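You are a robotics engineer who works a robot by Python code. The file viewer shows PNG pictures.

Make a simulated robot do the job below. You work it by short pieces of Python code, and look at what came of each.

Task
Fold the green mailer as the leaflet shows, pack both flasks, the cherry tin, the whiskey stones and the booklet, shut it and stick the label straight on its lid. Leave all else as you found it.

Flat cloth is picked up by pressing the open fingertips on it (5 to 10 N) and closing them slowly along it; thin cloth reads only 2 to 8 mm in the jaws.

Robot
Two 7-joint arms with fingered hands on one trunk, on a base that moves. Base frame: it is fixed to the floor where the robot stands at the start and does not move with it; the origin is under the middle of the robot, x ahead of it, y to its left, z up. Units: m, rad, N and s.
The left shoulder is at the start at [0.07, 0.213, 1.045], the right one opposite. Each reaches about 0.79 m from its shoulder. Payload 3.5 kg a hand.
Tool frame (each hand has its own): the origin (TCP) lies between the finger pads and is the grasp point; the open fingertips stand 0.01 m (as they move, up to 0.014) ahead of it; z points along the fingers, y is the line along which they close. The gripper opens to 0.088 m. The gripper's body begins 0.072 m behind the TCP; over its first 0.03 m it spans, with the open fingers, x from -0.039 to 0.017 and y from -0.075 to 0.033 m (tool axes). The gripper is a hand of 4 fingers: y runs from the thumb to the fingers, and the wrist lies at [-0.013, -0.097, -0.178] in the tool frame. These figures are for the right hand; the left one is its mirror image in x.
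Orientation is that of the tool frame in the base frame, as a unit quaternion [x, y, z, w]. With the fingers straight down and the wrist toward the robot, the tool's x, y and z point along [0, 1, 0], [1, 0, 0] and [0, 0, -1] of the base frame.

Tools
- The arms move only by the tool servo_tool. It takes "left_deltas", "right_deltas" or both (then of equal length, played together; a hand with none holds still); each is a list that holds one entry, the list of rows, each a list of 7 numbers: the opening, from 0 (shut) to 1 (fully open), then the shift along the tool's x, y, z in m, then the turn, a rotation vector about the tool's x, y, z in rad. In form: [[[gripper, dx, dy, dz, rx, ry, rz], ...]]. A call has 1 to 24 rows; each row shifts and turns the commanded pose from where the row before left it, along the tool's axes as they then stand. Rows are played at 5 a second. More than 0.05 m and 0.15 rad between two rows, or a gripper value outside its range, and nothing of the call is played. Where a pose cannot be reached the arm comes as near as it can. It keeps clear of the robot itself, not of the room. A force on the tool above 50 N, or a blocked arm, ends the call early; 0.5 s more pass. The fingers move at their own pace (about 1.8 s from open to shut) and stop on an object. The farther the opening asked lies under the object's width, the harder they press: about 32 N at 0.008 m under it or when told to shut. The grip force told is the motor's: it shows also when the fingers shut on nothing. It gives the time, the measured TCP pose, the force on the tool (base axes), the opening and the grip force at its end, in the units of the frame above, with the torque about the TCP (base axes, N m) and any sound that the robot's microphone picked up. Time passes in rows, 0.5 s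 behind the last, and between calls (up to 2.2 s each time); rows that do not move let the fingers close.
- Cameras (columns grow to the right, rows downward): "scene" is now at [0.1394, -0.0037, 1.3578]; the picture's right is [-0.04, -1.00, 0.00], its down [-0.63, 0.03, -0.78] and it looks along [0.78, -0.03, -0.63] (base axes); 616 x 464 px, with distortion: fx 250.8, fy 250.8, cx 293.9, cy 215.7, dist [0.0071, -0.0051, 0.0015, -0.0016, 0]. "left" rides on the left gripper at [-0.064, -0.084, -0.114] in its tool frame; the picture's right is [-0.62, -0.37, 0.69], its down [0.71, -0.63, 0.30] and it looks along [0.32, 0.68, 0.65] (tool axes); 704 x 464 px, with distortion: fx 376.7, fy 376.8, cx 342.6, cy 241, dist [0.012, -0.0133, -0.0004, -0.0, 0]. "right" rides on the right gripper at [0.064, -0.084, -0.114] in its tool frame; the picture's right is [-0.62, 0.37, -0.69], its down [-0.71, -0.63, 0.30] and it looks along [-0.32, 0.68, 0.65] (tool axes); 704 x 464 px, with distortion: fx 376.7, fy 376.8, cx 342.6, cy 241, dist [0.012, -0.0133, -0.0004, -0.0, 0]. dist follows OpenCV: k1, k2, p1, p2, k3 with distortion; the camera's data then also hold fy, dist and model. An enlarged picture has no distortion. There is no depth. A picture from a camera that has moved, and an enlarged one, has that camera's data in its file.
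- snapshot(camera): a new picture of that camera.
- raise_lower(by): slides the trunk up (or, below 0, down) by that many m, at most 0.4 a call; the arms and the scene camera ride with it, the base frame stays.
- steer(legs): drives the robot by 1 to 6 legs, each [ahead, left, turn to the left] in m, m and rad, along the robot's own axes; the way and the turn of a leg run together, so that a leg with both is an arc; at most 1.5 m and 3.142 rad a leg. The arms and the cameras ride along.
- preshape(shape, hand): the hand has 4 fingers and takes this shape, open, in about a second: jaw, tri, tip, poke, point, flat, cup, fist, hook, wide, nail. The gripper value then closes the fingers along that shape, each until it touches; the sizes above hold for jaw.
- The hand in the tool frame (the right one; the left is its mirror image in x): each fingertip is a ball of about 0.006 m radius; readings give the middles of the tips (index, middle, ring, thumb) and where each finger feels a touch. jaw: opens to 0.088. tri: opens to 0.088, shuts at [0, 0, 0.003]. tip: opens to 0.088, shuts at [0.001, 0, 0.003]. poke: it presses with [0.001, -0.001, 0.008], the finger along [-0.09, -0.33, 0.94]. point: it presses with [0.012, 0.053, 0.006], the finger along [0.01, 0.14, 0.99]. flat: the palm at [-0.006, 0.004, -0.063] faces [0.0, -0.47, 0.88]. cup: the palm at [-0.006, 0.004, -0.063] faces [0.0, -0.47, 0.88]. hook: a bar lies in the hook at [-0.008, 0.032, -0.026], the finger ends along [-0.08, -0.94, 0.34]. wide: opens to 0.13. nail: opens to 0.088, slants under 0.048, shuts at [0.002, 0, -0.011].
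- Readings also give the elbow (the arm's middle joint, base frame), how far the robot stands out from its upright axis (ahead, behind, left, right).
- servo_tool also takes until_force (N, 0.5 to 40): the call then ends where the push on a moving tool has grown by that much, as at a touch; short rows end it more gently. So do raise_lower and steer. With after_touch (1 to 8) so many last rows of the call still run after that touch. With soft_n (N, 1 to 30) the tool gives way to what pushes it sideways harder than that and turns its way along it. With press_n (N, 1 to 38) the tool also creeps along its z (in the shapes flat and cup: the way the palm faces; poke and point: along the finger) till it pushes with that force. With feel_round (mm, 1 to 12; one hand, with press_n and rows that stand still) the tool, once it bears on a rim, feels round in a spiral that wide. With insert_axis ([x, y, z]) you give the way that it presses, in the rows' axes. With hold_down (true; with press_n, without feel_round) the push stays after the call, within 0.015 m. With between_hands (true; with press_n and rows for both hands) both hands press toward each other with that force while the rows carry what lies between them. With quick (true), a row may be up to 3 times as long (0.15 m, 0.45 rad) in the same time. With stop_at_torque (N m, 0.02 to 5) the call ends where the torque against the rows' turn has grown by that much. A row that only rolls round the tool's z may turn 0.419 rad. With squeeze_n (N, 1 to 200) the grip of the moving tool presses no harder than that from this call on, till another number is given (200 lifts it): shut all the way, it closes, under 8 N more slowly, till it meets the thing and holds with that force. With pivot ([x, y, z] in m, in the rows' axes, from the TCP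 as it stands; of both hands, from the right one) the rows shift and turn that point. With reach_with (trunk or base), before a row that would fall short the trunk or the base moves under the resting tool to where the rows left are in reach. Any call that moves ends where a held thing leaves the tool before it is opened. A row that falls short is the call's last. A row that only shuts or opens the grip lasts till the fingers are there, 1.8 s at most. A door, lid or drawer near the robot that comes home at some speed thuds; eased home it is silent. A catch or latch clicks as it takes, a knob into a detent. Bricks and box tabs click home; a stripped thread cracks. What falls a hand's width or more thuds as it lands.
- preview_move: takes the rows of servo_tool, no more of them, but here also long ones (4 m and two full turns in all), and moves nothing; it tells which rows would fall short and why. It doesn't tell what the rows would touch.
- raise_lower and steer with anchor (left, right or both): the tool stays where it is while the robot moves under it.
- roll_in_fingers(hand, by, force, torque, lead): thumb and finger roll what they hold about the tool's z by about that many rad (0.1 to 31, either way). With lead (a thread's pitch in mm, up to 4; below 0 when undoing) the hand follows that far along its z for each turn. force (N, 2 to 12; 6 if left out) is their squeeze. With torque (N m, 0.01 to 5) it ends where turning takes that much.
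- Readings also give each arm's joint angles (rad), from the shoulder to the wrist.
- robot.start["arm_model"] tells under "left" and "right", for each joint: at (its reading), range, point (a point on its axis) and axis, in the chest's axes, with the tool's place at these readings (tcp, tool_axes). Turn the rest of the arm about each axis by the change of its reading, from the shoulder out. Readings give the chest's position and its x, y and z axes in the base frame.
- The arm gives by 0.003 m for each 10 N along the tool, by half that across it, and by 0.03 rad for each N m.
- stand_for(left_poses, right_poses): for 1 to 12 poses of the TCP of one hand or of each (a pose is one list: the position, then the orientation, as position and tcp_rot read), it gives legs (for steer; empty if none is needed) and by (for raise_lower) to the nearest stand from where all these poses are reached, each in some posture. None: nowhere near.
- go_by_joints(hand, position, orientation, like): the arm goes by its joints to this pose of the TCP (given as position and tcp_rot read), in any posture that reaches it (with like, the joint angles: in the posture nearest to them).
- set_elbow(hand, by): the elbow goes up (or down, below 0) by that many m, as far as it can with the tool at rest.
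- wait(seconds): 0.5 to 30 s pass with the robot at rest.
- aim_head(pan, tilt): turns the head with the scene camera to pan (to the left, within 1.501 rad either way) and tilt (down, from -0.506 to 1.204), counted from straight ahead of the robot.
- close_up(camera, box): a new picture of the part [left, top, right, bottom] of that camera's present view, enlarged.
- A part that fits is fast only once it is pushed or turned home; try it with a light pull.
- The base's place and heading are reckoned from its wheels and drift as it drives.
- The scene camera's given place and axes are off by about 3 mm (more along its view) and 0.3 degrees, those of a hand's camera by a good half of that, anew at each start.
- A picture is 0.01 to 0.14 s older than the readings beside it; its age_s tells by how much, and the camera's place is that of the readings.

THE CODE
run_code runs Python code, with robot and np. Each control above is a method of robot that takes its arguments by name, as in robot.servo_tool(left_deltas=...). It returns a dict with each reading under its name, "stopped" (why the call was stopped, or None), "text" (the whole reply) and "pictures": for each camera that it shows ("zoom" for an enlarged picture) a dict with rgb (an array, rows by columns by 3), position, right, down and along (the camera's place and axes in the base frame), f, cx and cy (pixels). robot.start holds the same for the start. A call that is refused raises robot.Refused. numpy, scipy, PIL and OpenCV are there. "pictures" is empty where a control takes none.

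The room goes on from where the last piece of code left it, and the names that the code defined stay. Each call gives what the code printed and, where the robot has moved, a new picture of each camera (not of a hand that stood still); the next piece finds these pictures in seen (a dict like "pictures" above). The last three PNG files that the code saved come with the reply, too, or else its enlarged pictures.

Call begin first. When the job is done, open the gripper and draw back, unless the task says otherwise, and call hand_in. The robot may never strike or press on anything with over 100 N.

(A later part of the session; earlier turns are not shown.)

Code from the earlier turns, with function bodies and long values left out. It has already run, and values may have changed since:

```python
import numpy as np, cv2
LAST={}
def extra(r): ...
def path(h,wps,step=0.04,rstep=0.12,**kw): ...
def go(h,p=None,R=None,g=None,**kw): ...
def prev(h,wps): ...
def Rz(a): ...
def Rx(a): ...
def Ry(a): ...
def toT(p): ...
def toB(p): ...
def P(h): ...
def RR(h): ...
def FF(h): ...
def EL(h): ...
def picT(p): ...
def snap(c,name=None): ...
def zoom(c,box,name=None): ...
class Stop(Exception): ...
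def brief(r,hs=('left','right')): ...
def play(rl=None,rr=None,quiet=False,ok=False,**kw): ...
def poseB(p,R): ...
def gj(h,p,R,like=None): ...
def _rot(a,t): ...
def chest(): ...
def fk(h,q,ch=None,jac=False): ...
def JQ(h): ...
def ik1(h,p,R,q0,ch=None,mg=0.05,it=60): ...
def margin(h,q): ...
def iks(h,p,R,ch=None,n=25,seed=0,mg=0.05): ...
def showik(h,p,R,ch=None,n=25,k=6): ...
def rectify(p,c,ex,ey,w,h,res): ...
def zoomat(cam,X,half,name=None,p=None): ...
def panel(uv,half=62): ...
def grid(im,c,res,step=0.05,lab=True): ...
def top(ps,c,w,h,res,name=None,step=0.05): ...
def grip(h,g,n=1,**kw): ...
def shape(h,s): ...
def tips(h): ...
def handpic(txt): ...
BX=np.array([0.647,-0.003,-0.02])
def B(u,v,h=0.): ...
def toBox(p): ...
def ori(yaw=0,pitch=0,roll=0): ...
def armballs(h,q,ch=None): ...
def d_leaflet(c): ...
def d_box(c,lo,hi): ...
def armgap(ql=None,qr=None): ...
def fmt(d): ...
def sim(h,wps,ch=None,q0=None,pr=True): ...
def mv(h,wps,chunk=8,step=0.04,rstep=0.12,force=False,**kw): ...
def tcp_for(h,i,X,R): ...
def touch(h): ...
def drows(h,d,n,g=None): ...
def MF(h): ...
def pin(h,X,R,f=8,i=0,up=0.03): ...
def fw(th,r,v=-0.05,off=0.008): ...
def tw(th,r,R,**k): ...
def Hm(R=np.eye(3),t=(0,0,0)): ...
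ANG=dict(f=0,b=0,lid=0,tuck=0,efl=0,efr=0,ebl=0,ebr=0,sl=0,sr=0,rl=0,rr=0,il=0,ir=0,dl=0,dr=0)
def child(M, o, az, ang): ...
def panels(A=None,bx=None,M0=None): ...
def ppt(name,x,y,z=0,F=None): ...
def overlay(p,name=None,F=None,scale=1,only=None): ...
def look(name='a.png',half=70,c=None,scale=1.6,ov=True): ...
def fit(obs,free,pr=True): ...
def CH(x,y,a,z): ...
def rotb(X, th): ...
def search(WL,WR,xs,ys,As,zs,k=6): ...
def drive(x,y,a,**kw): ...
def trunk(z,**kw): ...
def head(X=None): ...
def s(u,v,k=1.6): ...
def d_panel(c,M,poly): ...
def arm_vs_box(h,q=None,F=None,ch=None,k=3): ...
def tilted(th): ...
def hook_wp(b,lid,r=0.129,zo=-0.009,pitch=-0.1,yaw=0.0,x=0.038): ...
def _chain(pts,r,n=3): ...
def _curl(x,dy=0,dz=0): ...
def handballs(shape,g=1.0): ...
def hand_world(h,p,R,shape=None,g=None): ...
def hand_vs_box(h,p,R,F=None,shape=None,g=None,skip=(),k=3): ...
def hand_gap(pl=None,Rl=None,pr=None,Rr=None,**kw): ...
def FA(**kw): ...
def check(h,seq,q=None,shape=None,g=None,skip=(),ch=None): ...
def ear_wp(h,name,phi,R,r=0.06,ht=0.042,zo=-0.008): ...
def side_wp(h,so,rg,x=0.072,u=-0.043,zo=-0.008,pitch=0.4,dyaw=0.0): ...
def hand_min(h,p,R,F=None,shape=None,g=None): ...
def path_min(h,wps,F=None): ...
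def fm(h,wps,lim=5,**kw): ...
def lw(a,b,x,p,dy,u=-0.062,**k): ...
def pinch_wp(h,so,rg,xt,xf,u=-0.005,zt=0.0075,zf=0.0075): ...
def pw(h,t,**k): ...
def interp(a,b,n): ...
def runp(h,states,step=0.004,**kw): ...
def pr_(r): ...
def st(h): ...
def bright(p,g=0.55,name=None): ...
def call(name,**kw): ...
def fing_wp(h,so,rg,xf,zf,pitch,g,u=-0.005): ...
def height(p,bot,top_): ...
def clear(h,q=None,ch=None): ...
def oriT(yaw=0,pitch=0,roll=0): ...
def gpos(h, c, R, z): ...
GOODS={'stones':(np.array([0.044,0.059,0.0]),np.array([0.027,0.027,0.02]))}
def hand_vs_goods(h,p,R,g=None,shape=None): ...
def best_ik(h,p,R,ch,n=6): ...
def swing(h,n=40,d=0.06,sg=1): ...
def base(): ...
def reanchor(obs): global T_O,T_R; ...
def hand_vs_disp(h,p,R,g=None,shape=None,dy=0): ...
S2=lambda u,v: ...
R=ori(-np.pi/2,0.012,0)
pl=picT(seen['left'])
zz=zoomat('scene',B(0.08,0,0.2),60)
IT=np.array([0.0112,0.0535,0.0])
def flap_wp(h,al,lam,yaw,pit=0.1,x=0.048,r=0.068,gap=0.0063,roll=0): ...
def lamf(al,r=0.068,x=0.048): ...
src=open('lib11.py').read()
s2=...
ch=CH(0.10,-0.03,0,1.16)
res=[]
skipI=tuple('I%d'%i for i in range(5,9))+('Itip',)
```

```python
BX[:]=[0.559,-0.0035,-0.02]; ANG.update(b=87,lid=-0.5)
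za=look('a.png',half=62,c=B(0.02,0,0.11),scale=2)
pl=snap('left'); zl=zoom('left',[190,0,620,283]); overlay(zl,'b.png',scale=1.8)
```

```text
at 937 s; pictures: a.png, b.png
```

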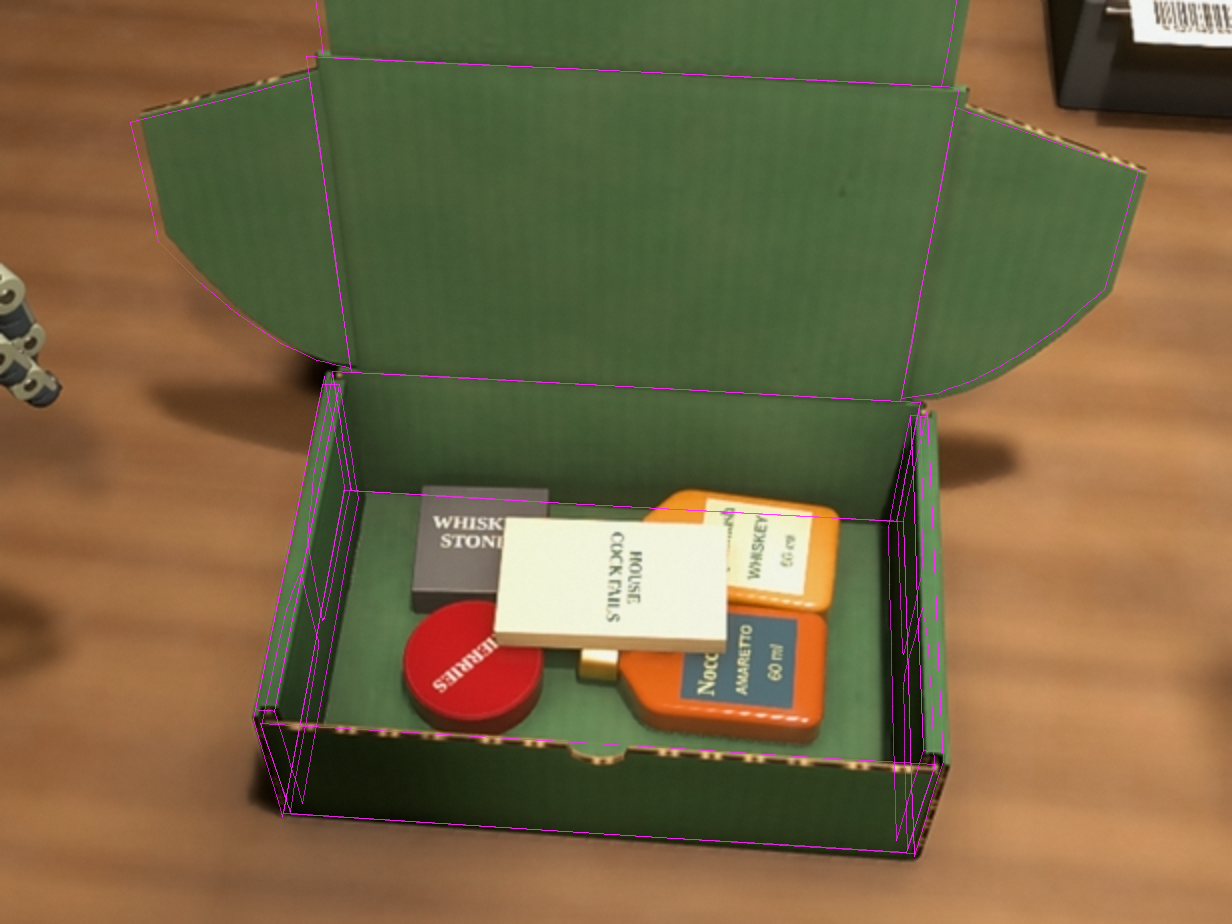

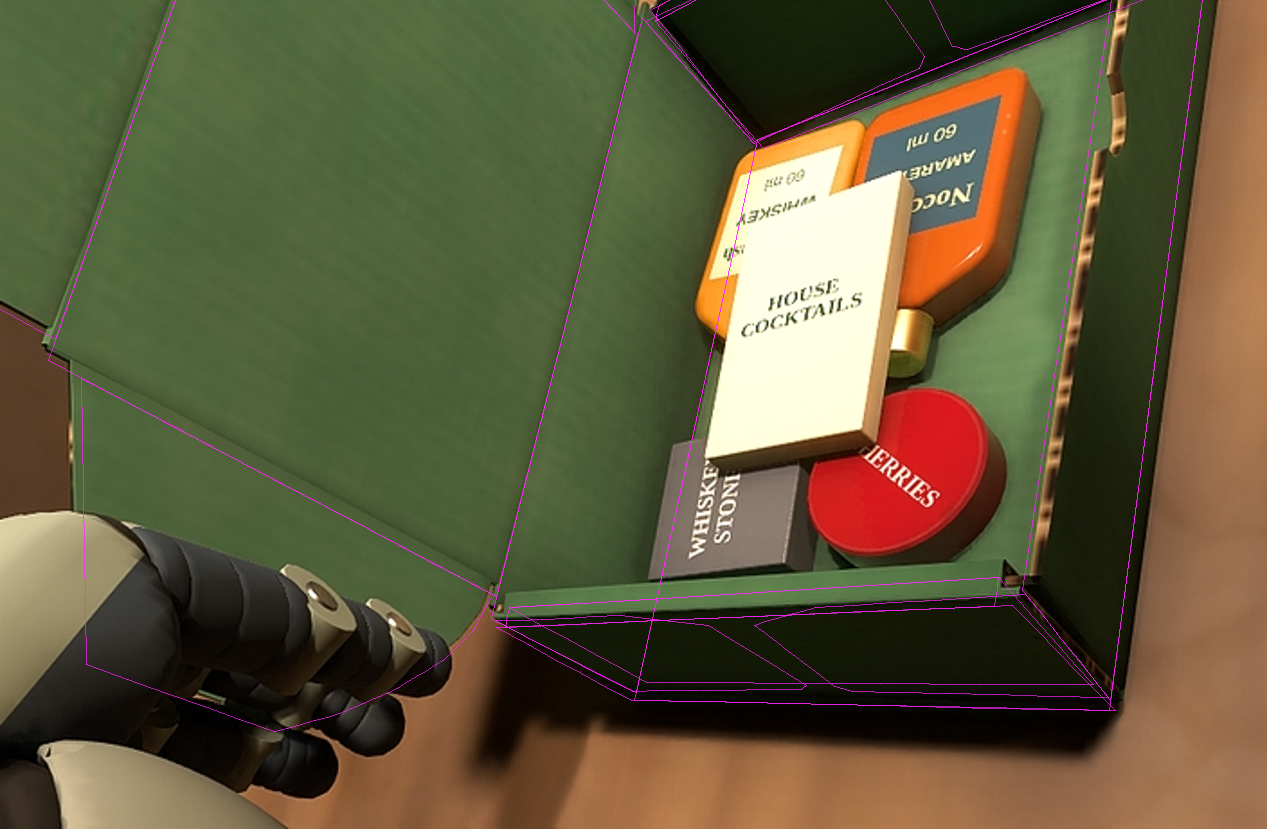

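```python
BX[:]=[0.5582,-0.006,-0.024]
drive(0.09,-0.025,base()[2]); head(B(0.05,0,0.1))
grip('left',0,n=2,squeeze_n=12)
Rl=ori(-0.4); Xp=B(0.002,0.0,0.0)
w=[((0.54,0.10,0.97),Rl,None),(Xp+[0,0,0.12],Rl,None),(Xp+[0,0,0.052],Rl,None)]
sim('left',w); fm('left',w)
za=look('a.png',half=70,c=B(0.03,0,0.11),scale=1.6); print(arm_vs_box('left',F=FA(lid=25)),hand_vs_box('left',Xp+[0,0,0.04],Rl,FA(lid=25)))
```

```text
base [ 0.0859 -0.0264 -0.0154] None []
L p [0.5627 0.2189 0.9882] z [-0.   -0.01 -1.  ] y [ 0.75 -0.66  0.  ] F [-0.1 -0.   0.2] w 0.0 gf 12.3 el [0.35 0.21 1.39]
left sim err 0.000 mg 0.02  q [ 2.2  -0.38  0.21  1.98 -0.03  0.47  0.03] el [0.4  0.07 1.3 ]
L p [ 0.5609 -0.0067  0.836 ] z [-0. -0. -1.] y [ 0.91 -0.41 -0.  ] F [-0.1 -1.4 -0.5] w 0.0 gf 11.8 el [0.42 0.12 1.29]
   q [ 2.14 -0.18  0.38  1.97  0.16  0.47 -0.11] 
   min lid-R3:39 W2/C:283
lid:0.012(b15) b:0.043(b15) tuck:0.046(b12) lid-R0:26 base-Itip:30 b-R3:38
at 948 s; pictures: scene, right, left, a.png
```

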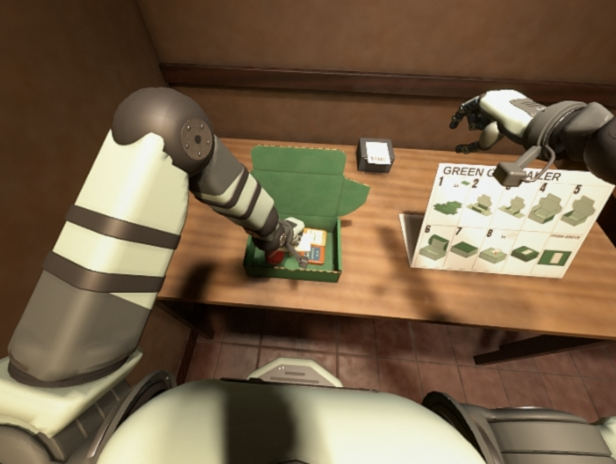

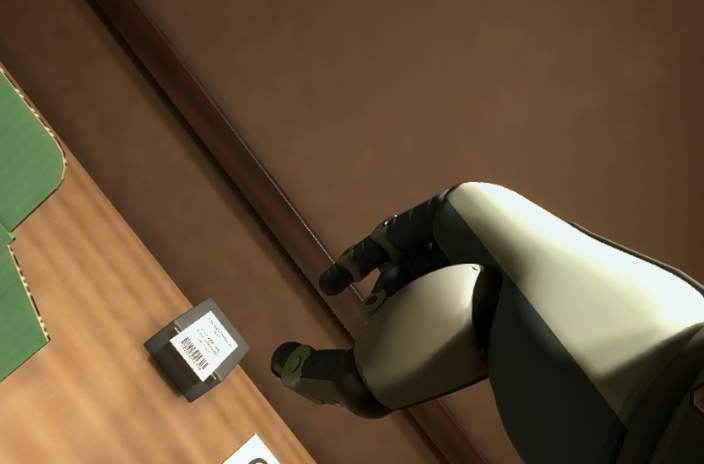

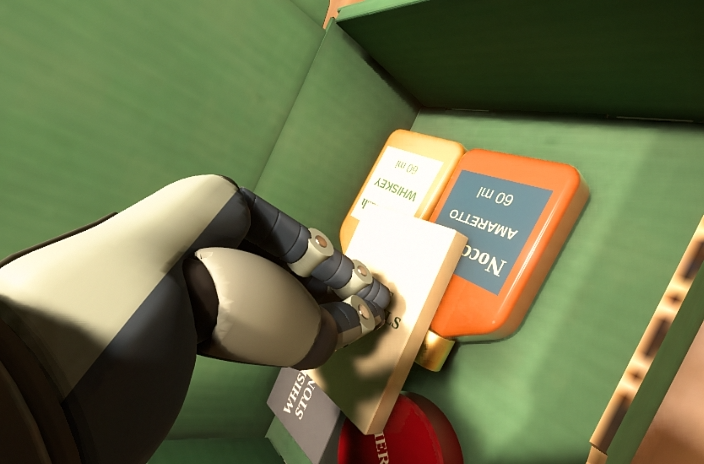

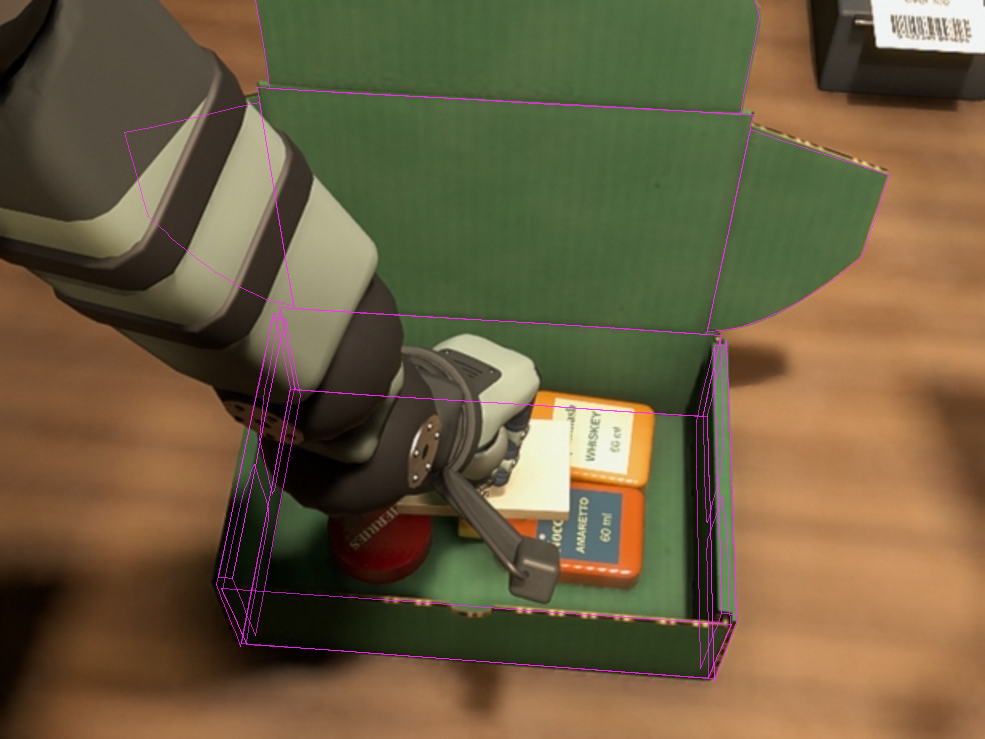

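```python
go('left',Xp+[0,0,0.038],Rl,step=0.004,until_force=2.5,quiet=True); print(toBox(P('left')))
grip('left',0,n=6,press_n=15,hold_down=True); print(toBox(P('left')))
shape('right','point'); print(LAST['right_fingertips'][0])
def fseq(h,als,gap=0.0063):
    out=[]
    for al in als:
        yaw=np.interp(al,[0,32,60,100],[1.1,1.1,1.1,1.1]); pit=np.interp(al,[0,32,60,100],[-0.2,-0.05,0.08,0.15]); ro=np.interp(al,[0,32,60,100],[0.24,0.1,0,0])
        out.append(('%s %d'%(h[0],al),)+flap_wp(h,al,lamf(al,0.085,0.058)-0.5,yaw,pit,x=np.interp(al,[0,32],[0.058,0.054]),r=0.085,gap=gap,roll=ro))
    return out
w0,_=flap_wp('right',0,-0.5,1.1,-0.2,x=0.06,r=0.085,gap=0.02,roll=0.24)
up=(w0[0]+[0.0,-0.005,0.11],w0[1],None)
check('right',[('up',up,panels()),('w0',w0,panels())]+fseq('right',[0,10,20,32,45,60,75,90]),shape='point',g=1.0,skip=skipI)
print(path_min('right',[up,w0]),prev('right',[up,w0]))
```

```text
L p [ 0.5602 -0.0071  0.8248] z [ 0. -0. -1.] y [ 0.91 -0.41  0.  ] F [-0.4 -0.8  0.7] w 0.0 gf 12.1 el [0.42 0.12 1.28]
  !! stopped in row 4 (left hand): the force on the tool changed by as much as was asked; the commanded pose now lies on the row's line, as far along as the tool got []
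[ 0.002  -0.0011  0.0418]
L p [ 0.5621 -0.008   0.8234] z [ 0.01 -0.01 -1.  ] y [ 0.91 -0.41  0.01] F [-0.4 -0.3 12.7] w 0.0 gf 12.5 el [0.43 0.12 1.28]
[ 0.004  -0.0019  0.0404]
[0.0118, 0.0564, -0.0019]
up e0 mg0.76 el [ 0.39 -0.34  1.31]  | tuck-I4:70 dr-I4:85 lid-I4:88 | P00/Itip:229
w0 e0 mg0.85 el [ 0.41 -0.36  1.25] leaf 0.020 | dr-Ttip:9 lid-I4:60 tuck-I2:77 | I0/Itip:172
r 0 e0 mg0.89 el [ 0.41 -0.37  1.26] leaf 0.029 | dr-I3:3 lid-I4:55 tuck-I2:72 | I0/Itip:165
r 10 e0 mg0.86 el [ 0.38 -0.4   1.27] leaf 0.051 | dr-Ttip:5 lid-I4:54 tuck-I2:72 | I0/Itip:156
r 20 e0 mg0.82 el [ 0.36 -0.42  1.27] leaf 0.069 | dr-Ttip:6 lid-I4:52 tuck-I2:71 | P00/Itip:147
r 32 e0 mg0.71 el [ 0.35 -0.45  1.26]  | dr-Ttip:10 lid-I4:49 tuck-I2:68 | P00/Itip:137
r 45 e0 mg0.63 el [ 0.34 -0.46  1.26]  | dr-I4:8 lid-I4:48 tuck-I2:66 | P00/Itip:130
r 60 e0 mg0.56 el [ 0.33 -0.47  1.25]  | dr-I4:6 lid-I4:50 tuck-I2:68 | P00/Itip:121
r 75 e0 mg0.56 el [ 0.33 -0.46  1.25]  | dr-I4:6 lid-I4:52 tuck-I3:69 | P00/Itip:112
r 90 e0 mg0.58 el [ 0.34 -0.46  1.25]  | dr-I4:8 lid-I4:54 tuck-R0:67 | P00/Itip:103
((9.0, 'dr-Ttip:9'), (172.0, 'I0/Itip:172')) every row is in reach
right fingertips at the last pose, as now bent (base frame): [[0.977, -0.484, 0.944], [0.969, -0.545, 0.993], [0.977, -0.555, 0.992], [0.964, -0.503, 0.97]]
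at 952 s; pictures: scene, right, left
```

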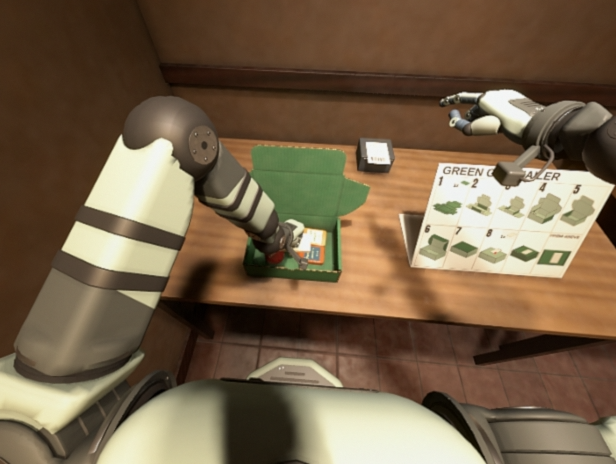

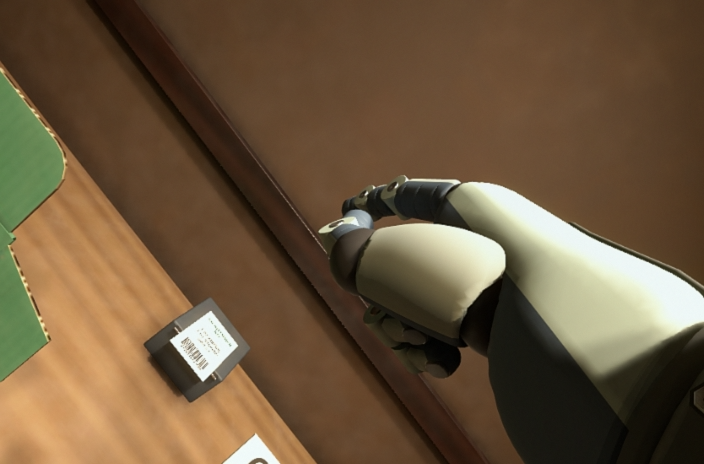

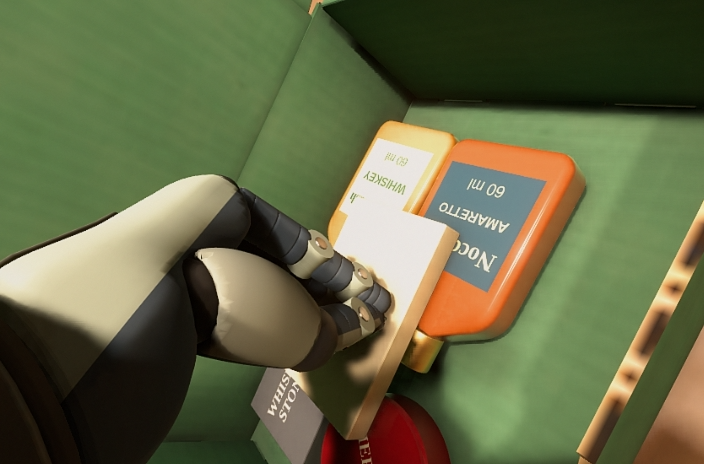

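```python
fm('right',[up],chunk=4); print(LAST['right_fingertips'])
IT=np.array(LAST['right_fingertips'][0])
w0,_=flap_wp('right',0,-0.5,1.1,-0.2,x=0.06,r=0.085,gap=0.017,roll=0.24)
fm('right',[w0],chunk=2,step=0.025)
za=look('a.png',half=70,c=B(0.03,-0.08,0.13),scale=1.6); overlay(snap('right'),'b.png',scale=1.4,only=['lid','dr','tuck'])
```

```text
R p [ 0.6525 -0.2392  1.0607] z [-0.3  -0.07 -0.95] y [ 0.42  0.89 -0.2 ] F [0.6 0.2 0.4] w 0.0808 gf 0.0 el [ 0.4  -0.34  1.3 ]
   q [ 2.2   0.4   0.61  1.04  0.61 -1.2  -1.53] 
   min dr-Itip:58 P00/Itip:229
[[0.0114, 0.052, 0.0004], [-0.007, -0.0064, -0.0491], [-0.0211, -0.0077, -0.0532], [0.0148, 0.0262, -0.0226]]
R p [ 0.6487 -0.2322  0.9518] z [-0.3  -0.07 -0.95] y [ 0.42  0.89 -0.19] F [ 0.3  0.7 -1.1] w 0.0808 gf 0.1 el [ 0.41 -0.36  1.26]
   q [ 2.02  0.47  0.65  1.16  0.5  -0.95 -1.52] leaf 0.025
   min dr-Ttip:7 I0/Itip:170
at 959 s; pictures: scene, right, a.png, b.png
```

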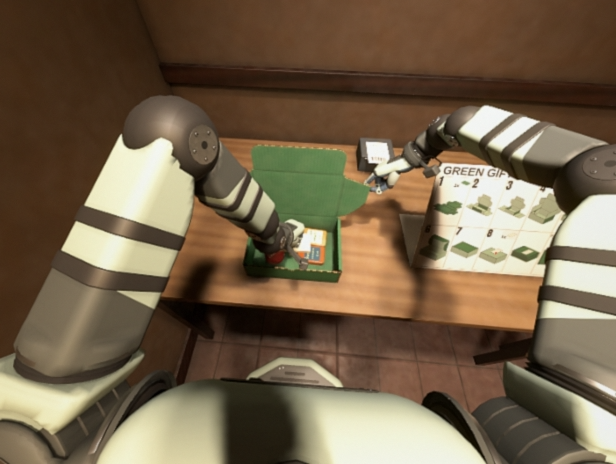

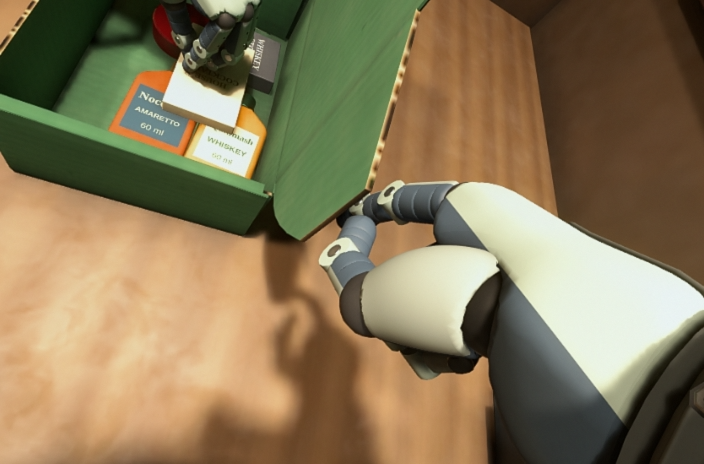

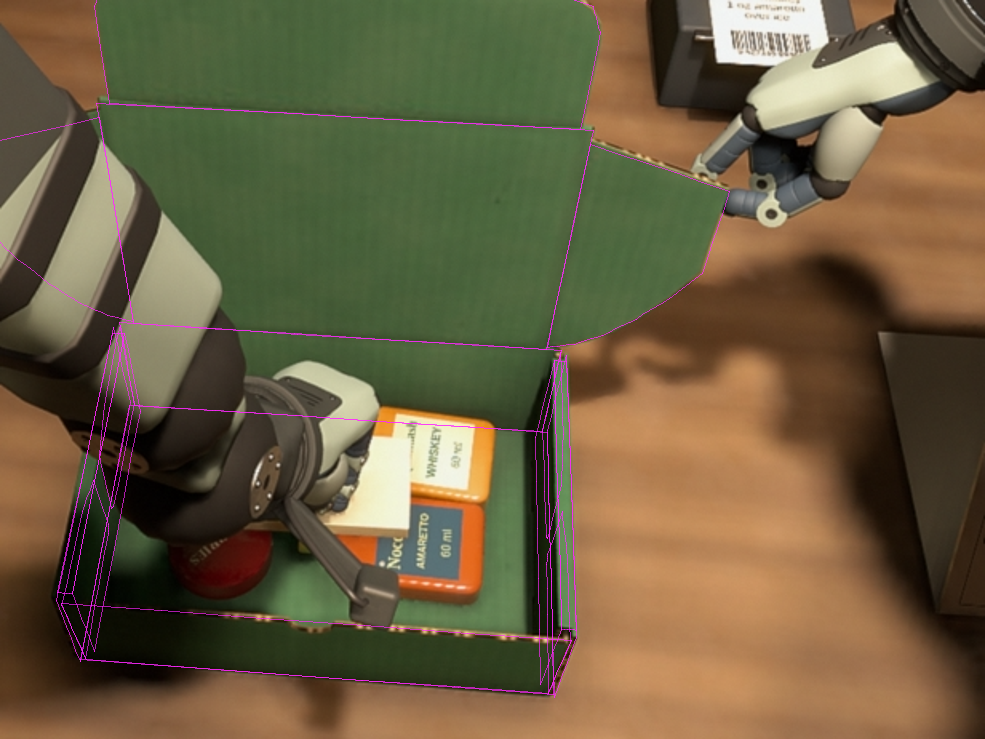

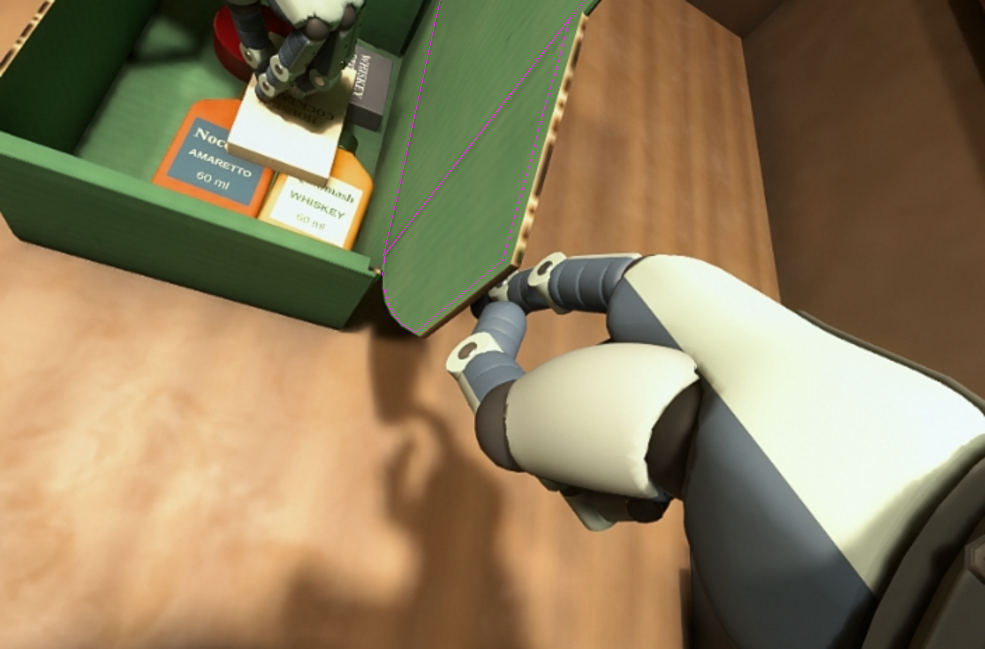

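```python
S=fseq('right',[0,8,16,24,32])
path('right',[w for _,w,_ in S],step=0.008,rstep=0.06); call('wait',seconds=0.6); print(MF('right'),touch('right'),MF('left'))
Fk=S[-1][2]
zs=zoomat('scene',B(0.03,-0.08,0.13),70); overlay(zs,'a.png',F=Fk,scale=1.6); pr=snap('right'); overlay(pr,'b.png',F=Fk,scale=1.6,only=['lid','dr','tuck']); print(lamf(32,0.085,0.058))
```

```text
R p [ 0.569  -0.2222  0.9296] z [-0.11  0.   -0.99] y [ 0.47  0.88 -0.05] F [ 2.1 -0.4  0.3] w 0.0 gf 0.2 el [ 0.34 -0.45  1.26]
[ 2.3908 -0.7349  0.93  ] [[0.0158, 0.0574, 0.0038], None, None, None] [-0.4217  0.0176 14.74  ]
25.756397058121426
at 963 s; pictures: scene, right, a.png, b.png
```

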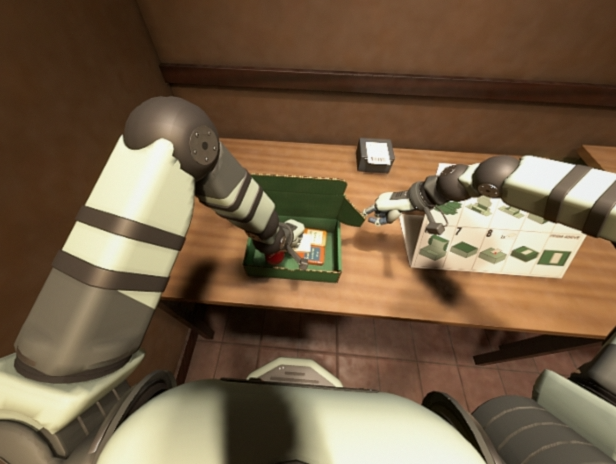

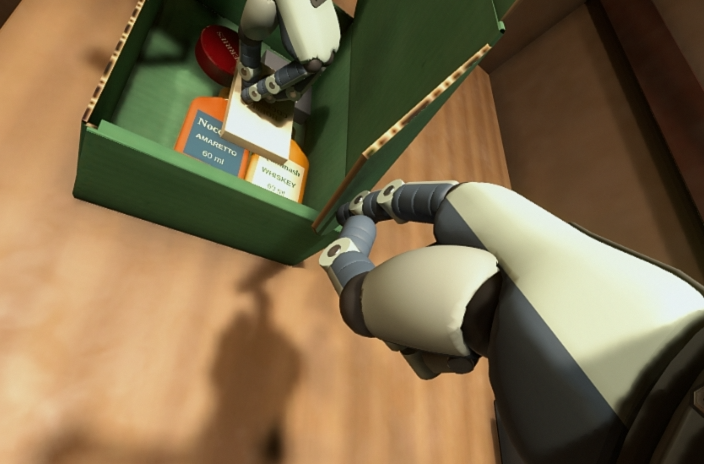

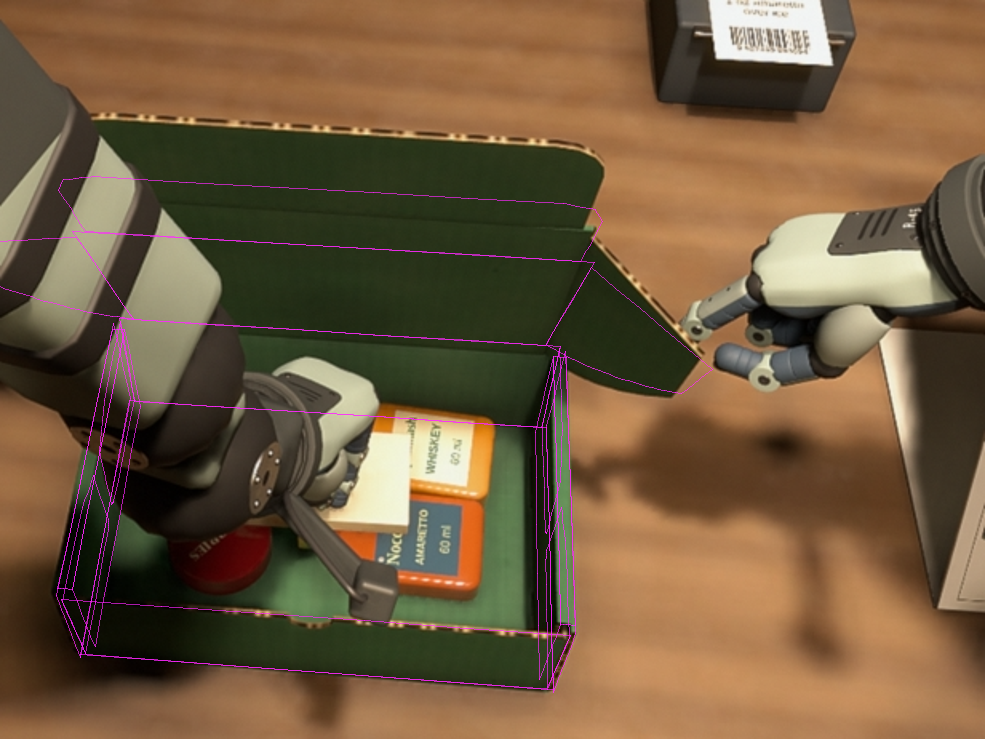

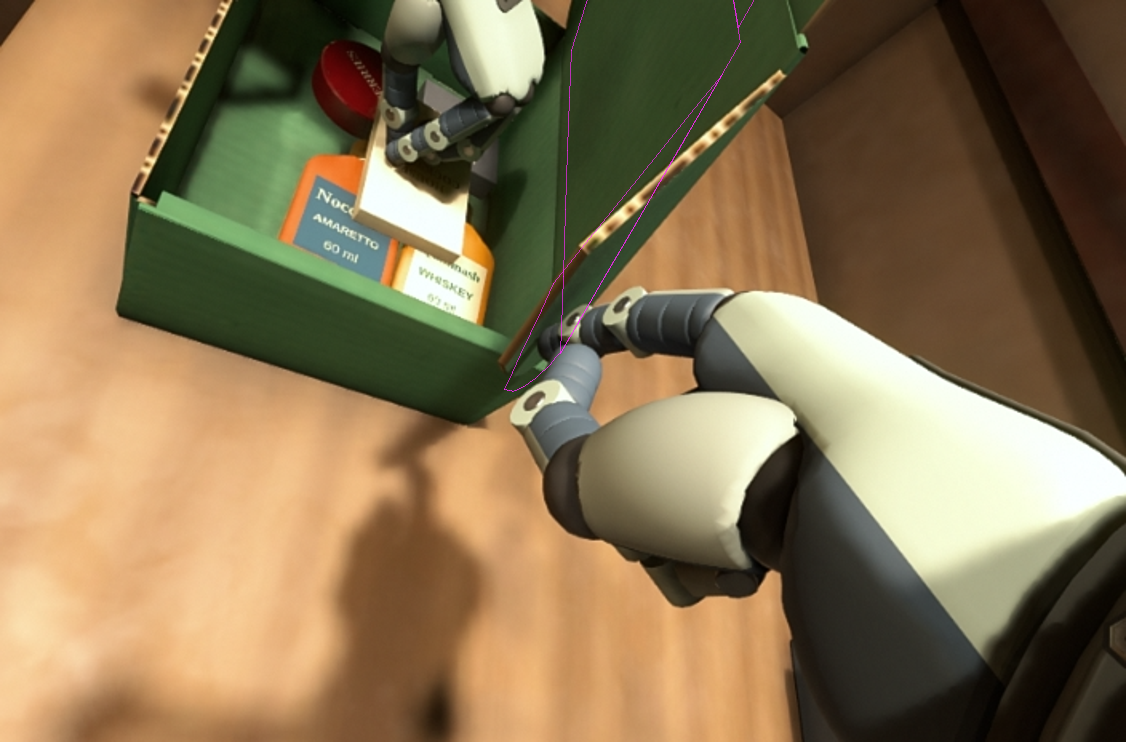

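```python
ANG.update(lid=20,dr=35)
fit([(zs,s(596,228),'lid',(.159,-.114)),(zs,s(703,353),'dr',(.069,.126)),(zs,s(673,397),'dr',(.069,.068)),(pr,s(803,43),'lid',(.159,-.114)),(pr,s(584,246),'dr',(.069,.126)),(pr,s(503,366),'dr',(.069,.068))],['lid','dr'])
def local(n,X,F=None):
    F=panels() if F is None else F; return (np.linalg.inv(F[n][0])@np.r_[X,1.])[:3]
print(local('dr',tips('right')[0]))
```

```text
BX [ 0.5582 -0.006  -0.024 ] {'lid': np.float64(19.4), 'dr': np.float64(40.6)} res mm [0.6 1.8 1.7 4.6 2.8 0.6]
[ 0.0595  0.0817 -0.0068]
at 963 s; pictures: none, as the robot has not moved
```

```python
def fseq(h,als,gap=0.0066,k=0.83,x=0.056):
    out=[]
    for al in als:
        yaw=1.1; pit=np.interp(al,[0,40,60,100],[-0.2,-0.05,0.08,0.15]); ro=np.interp(al,[0,40,60,100],[0.24,0.1,0,0])
        out.append(('%s %d'%(h[0],al),)+flap_wp(h,al,k*lamf(al,0.085,0.058)-0.5,yaw,pit,x=x,r=0.083,gap=gap,roll=ro))
    return out
S=fseq('right',[48,56,64,72,80,86,92])
path('right',[w for _,w,_ in S],step=0.008,rstep=0.06); call('wait',seconds=0.6); print(MF('right'),touch('right'),MF('left'))
Fk=S[-1][2]
zs=zoomat('scene',B(0.03,-0.08,0.13),70); overlay(zs,'a.png',F=Fk,scale=1.6); pr=snap('right'); overlay(pr,'b.png',F=Fk,scale=1.6,only=['lid','dr','tuck'])
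```

```text
R p [ 0.5772 -0.1739  0.9407] z [ 0.06  0.12 -0.99] y [0.46 0.88 0.13] F [-0.6 -1.5 -0.2] w 0.0 gf 0.2 el [ 0.34 -0.46  1.24]
[-0.6252 -1.8691 -0.32  ] [[0.0159, 0.0577, 0.0039], None, None, None] [ 0.0176  0.2177 14.32  ]
at 966 s; pictures: scene, right, a.png, b.png
```

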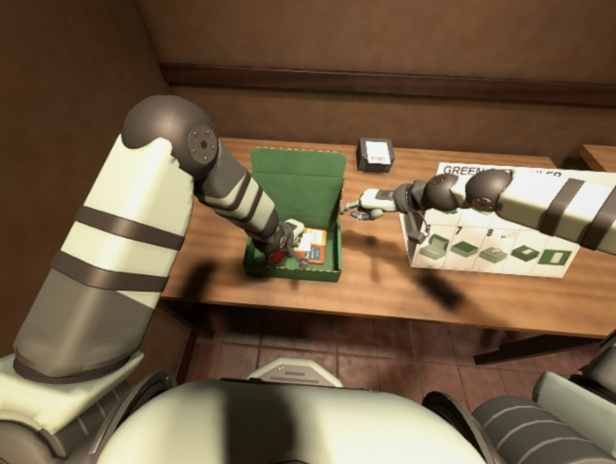

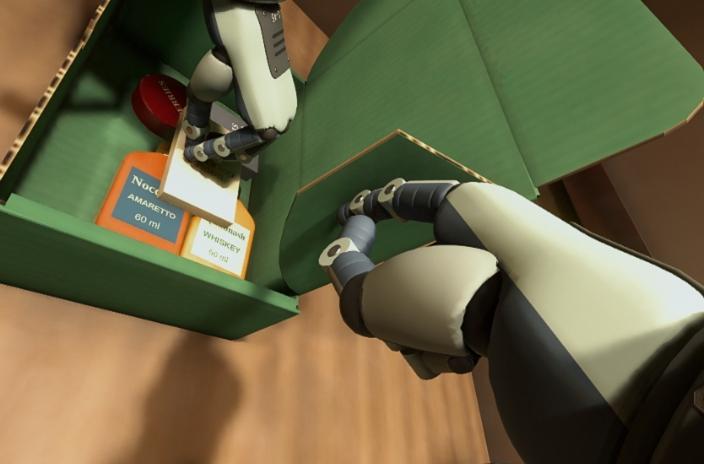

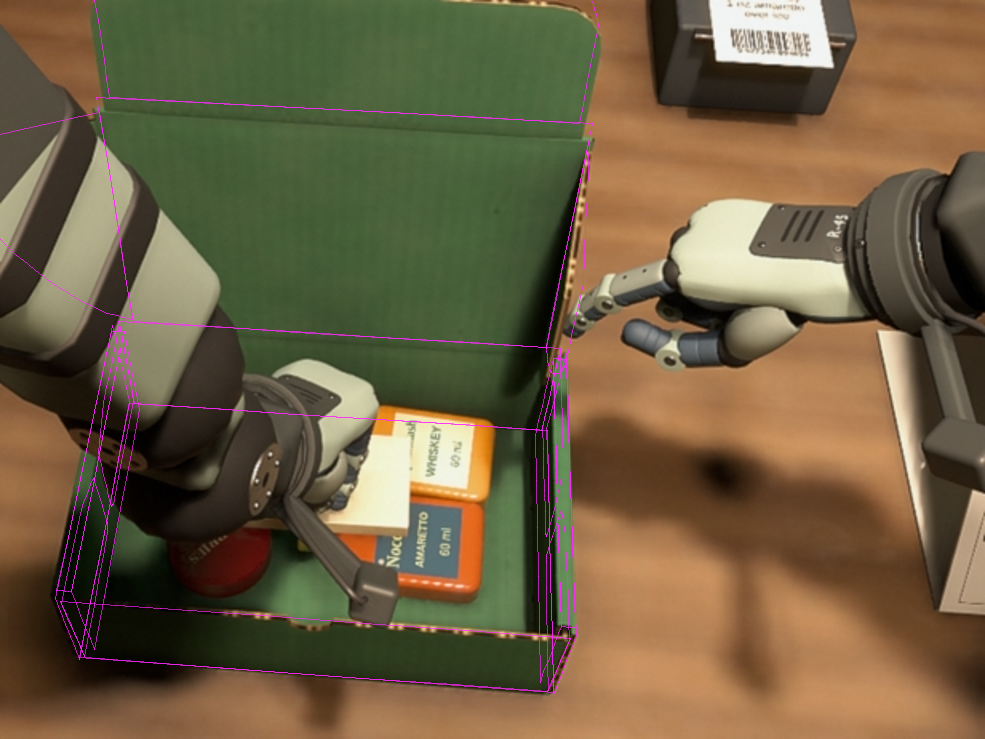

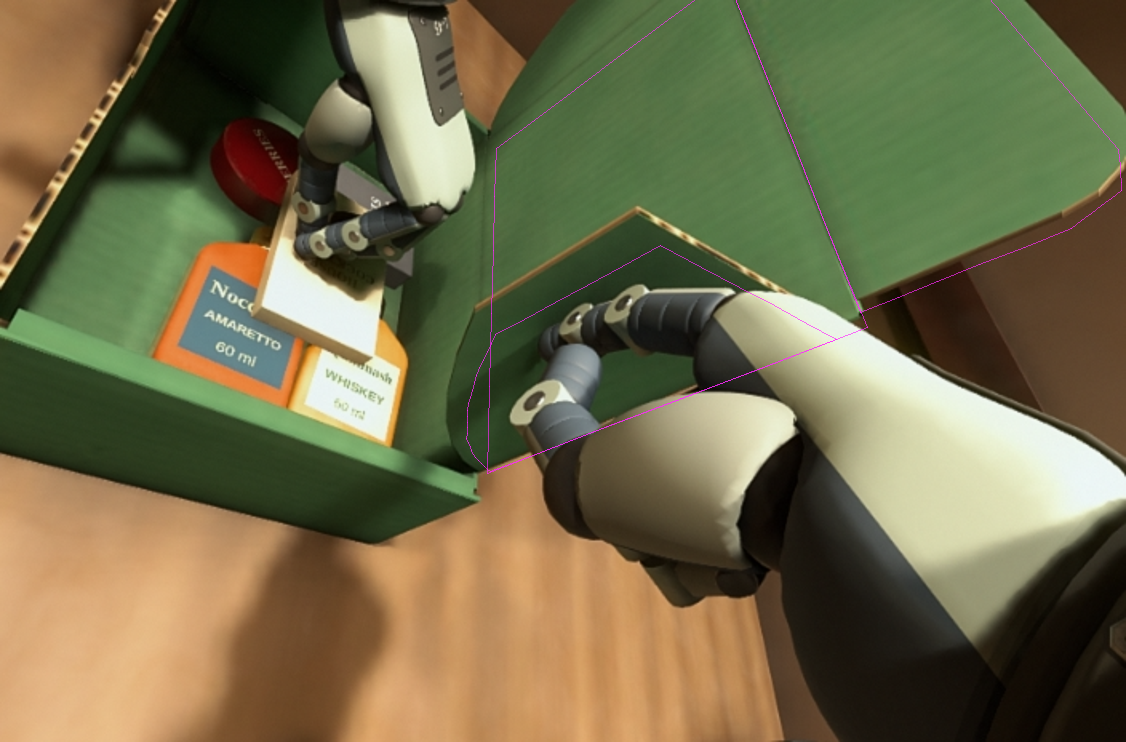

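```python
ANG.update(lid=2,dr=95)
fit([(zs,s(592,139),'lid',(.159,-.114)),(pr,s(858,316),'lid',(.159,-.114)),(pr,s(638,209),'dr',(.069,.126)),(pr,s(476,308),'dr',(.069,.068))],['lid','dr']); print(local('dr',tips('right')[0]))
go('right',P('right')+[0.0,-0.045,0.0],step=0.008,quiet=True); go('right',P('right')+[-0.02,-0.02,0.02],step=0.01)
call('wait',seconds=2)
ANG.update(lid=0,dr=62)
zs=zoomat('scene',B(0.03,-0.08,0.13),70); overlay(zs,'a.png',scale=1.6); pr=snap('right'); overlay(pr,'b.png',scale=1.6,only=['lid','dr','tuck'])
```

```text
BX [ 0.5582 -0.006  -0.024 ] {'lid': np.float64(1.9), 'dr': np.float64(101.3)} res mm [1.  0.8 1.9 2. ]
[ 0.0489  0.087  -0.011 ]
R p [ 0.5567 -0.2395  0.9596] z [ 0.06  0.12 -0.99] y [0.46 0.88 0.13] F [-0.7 -0.7 -0.9] w 0.0 gf 0.1 el [ 0.29 -0.49  1.24]
at 971 s; pictures: scene, right, a.png, b.png
```

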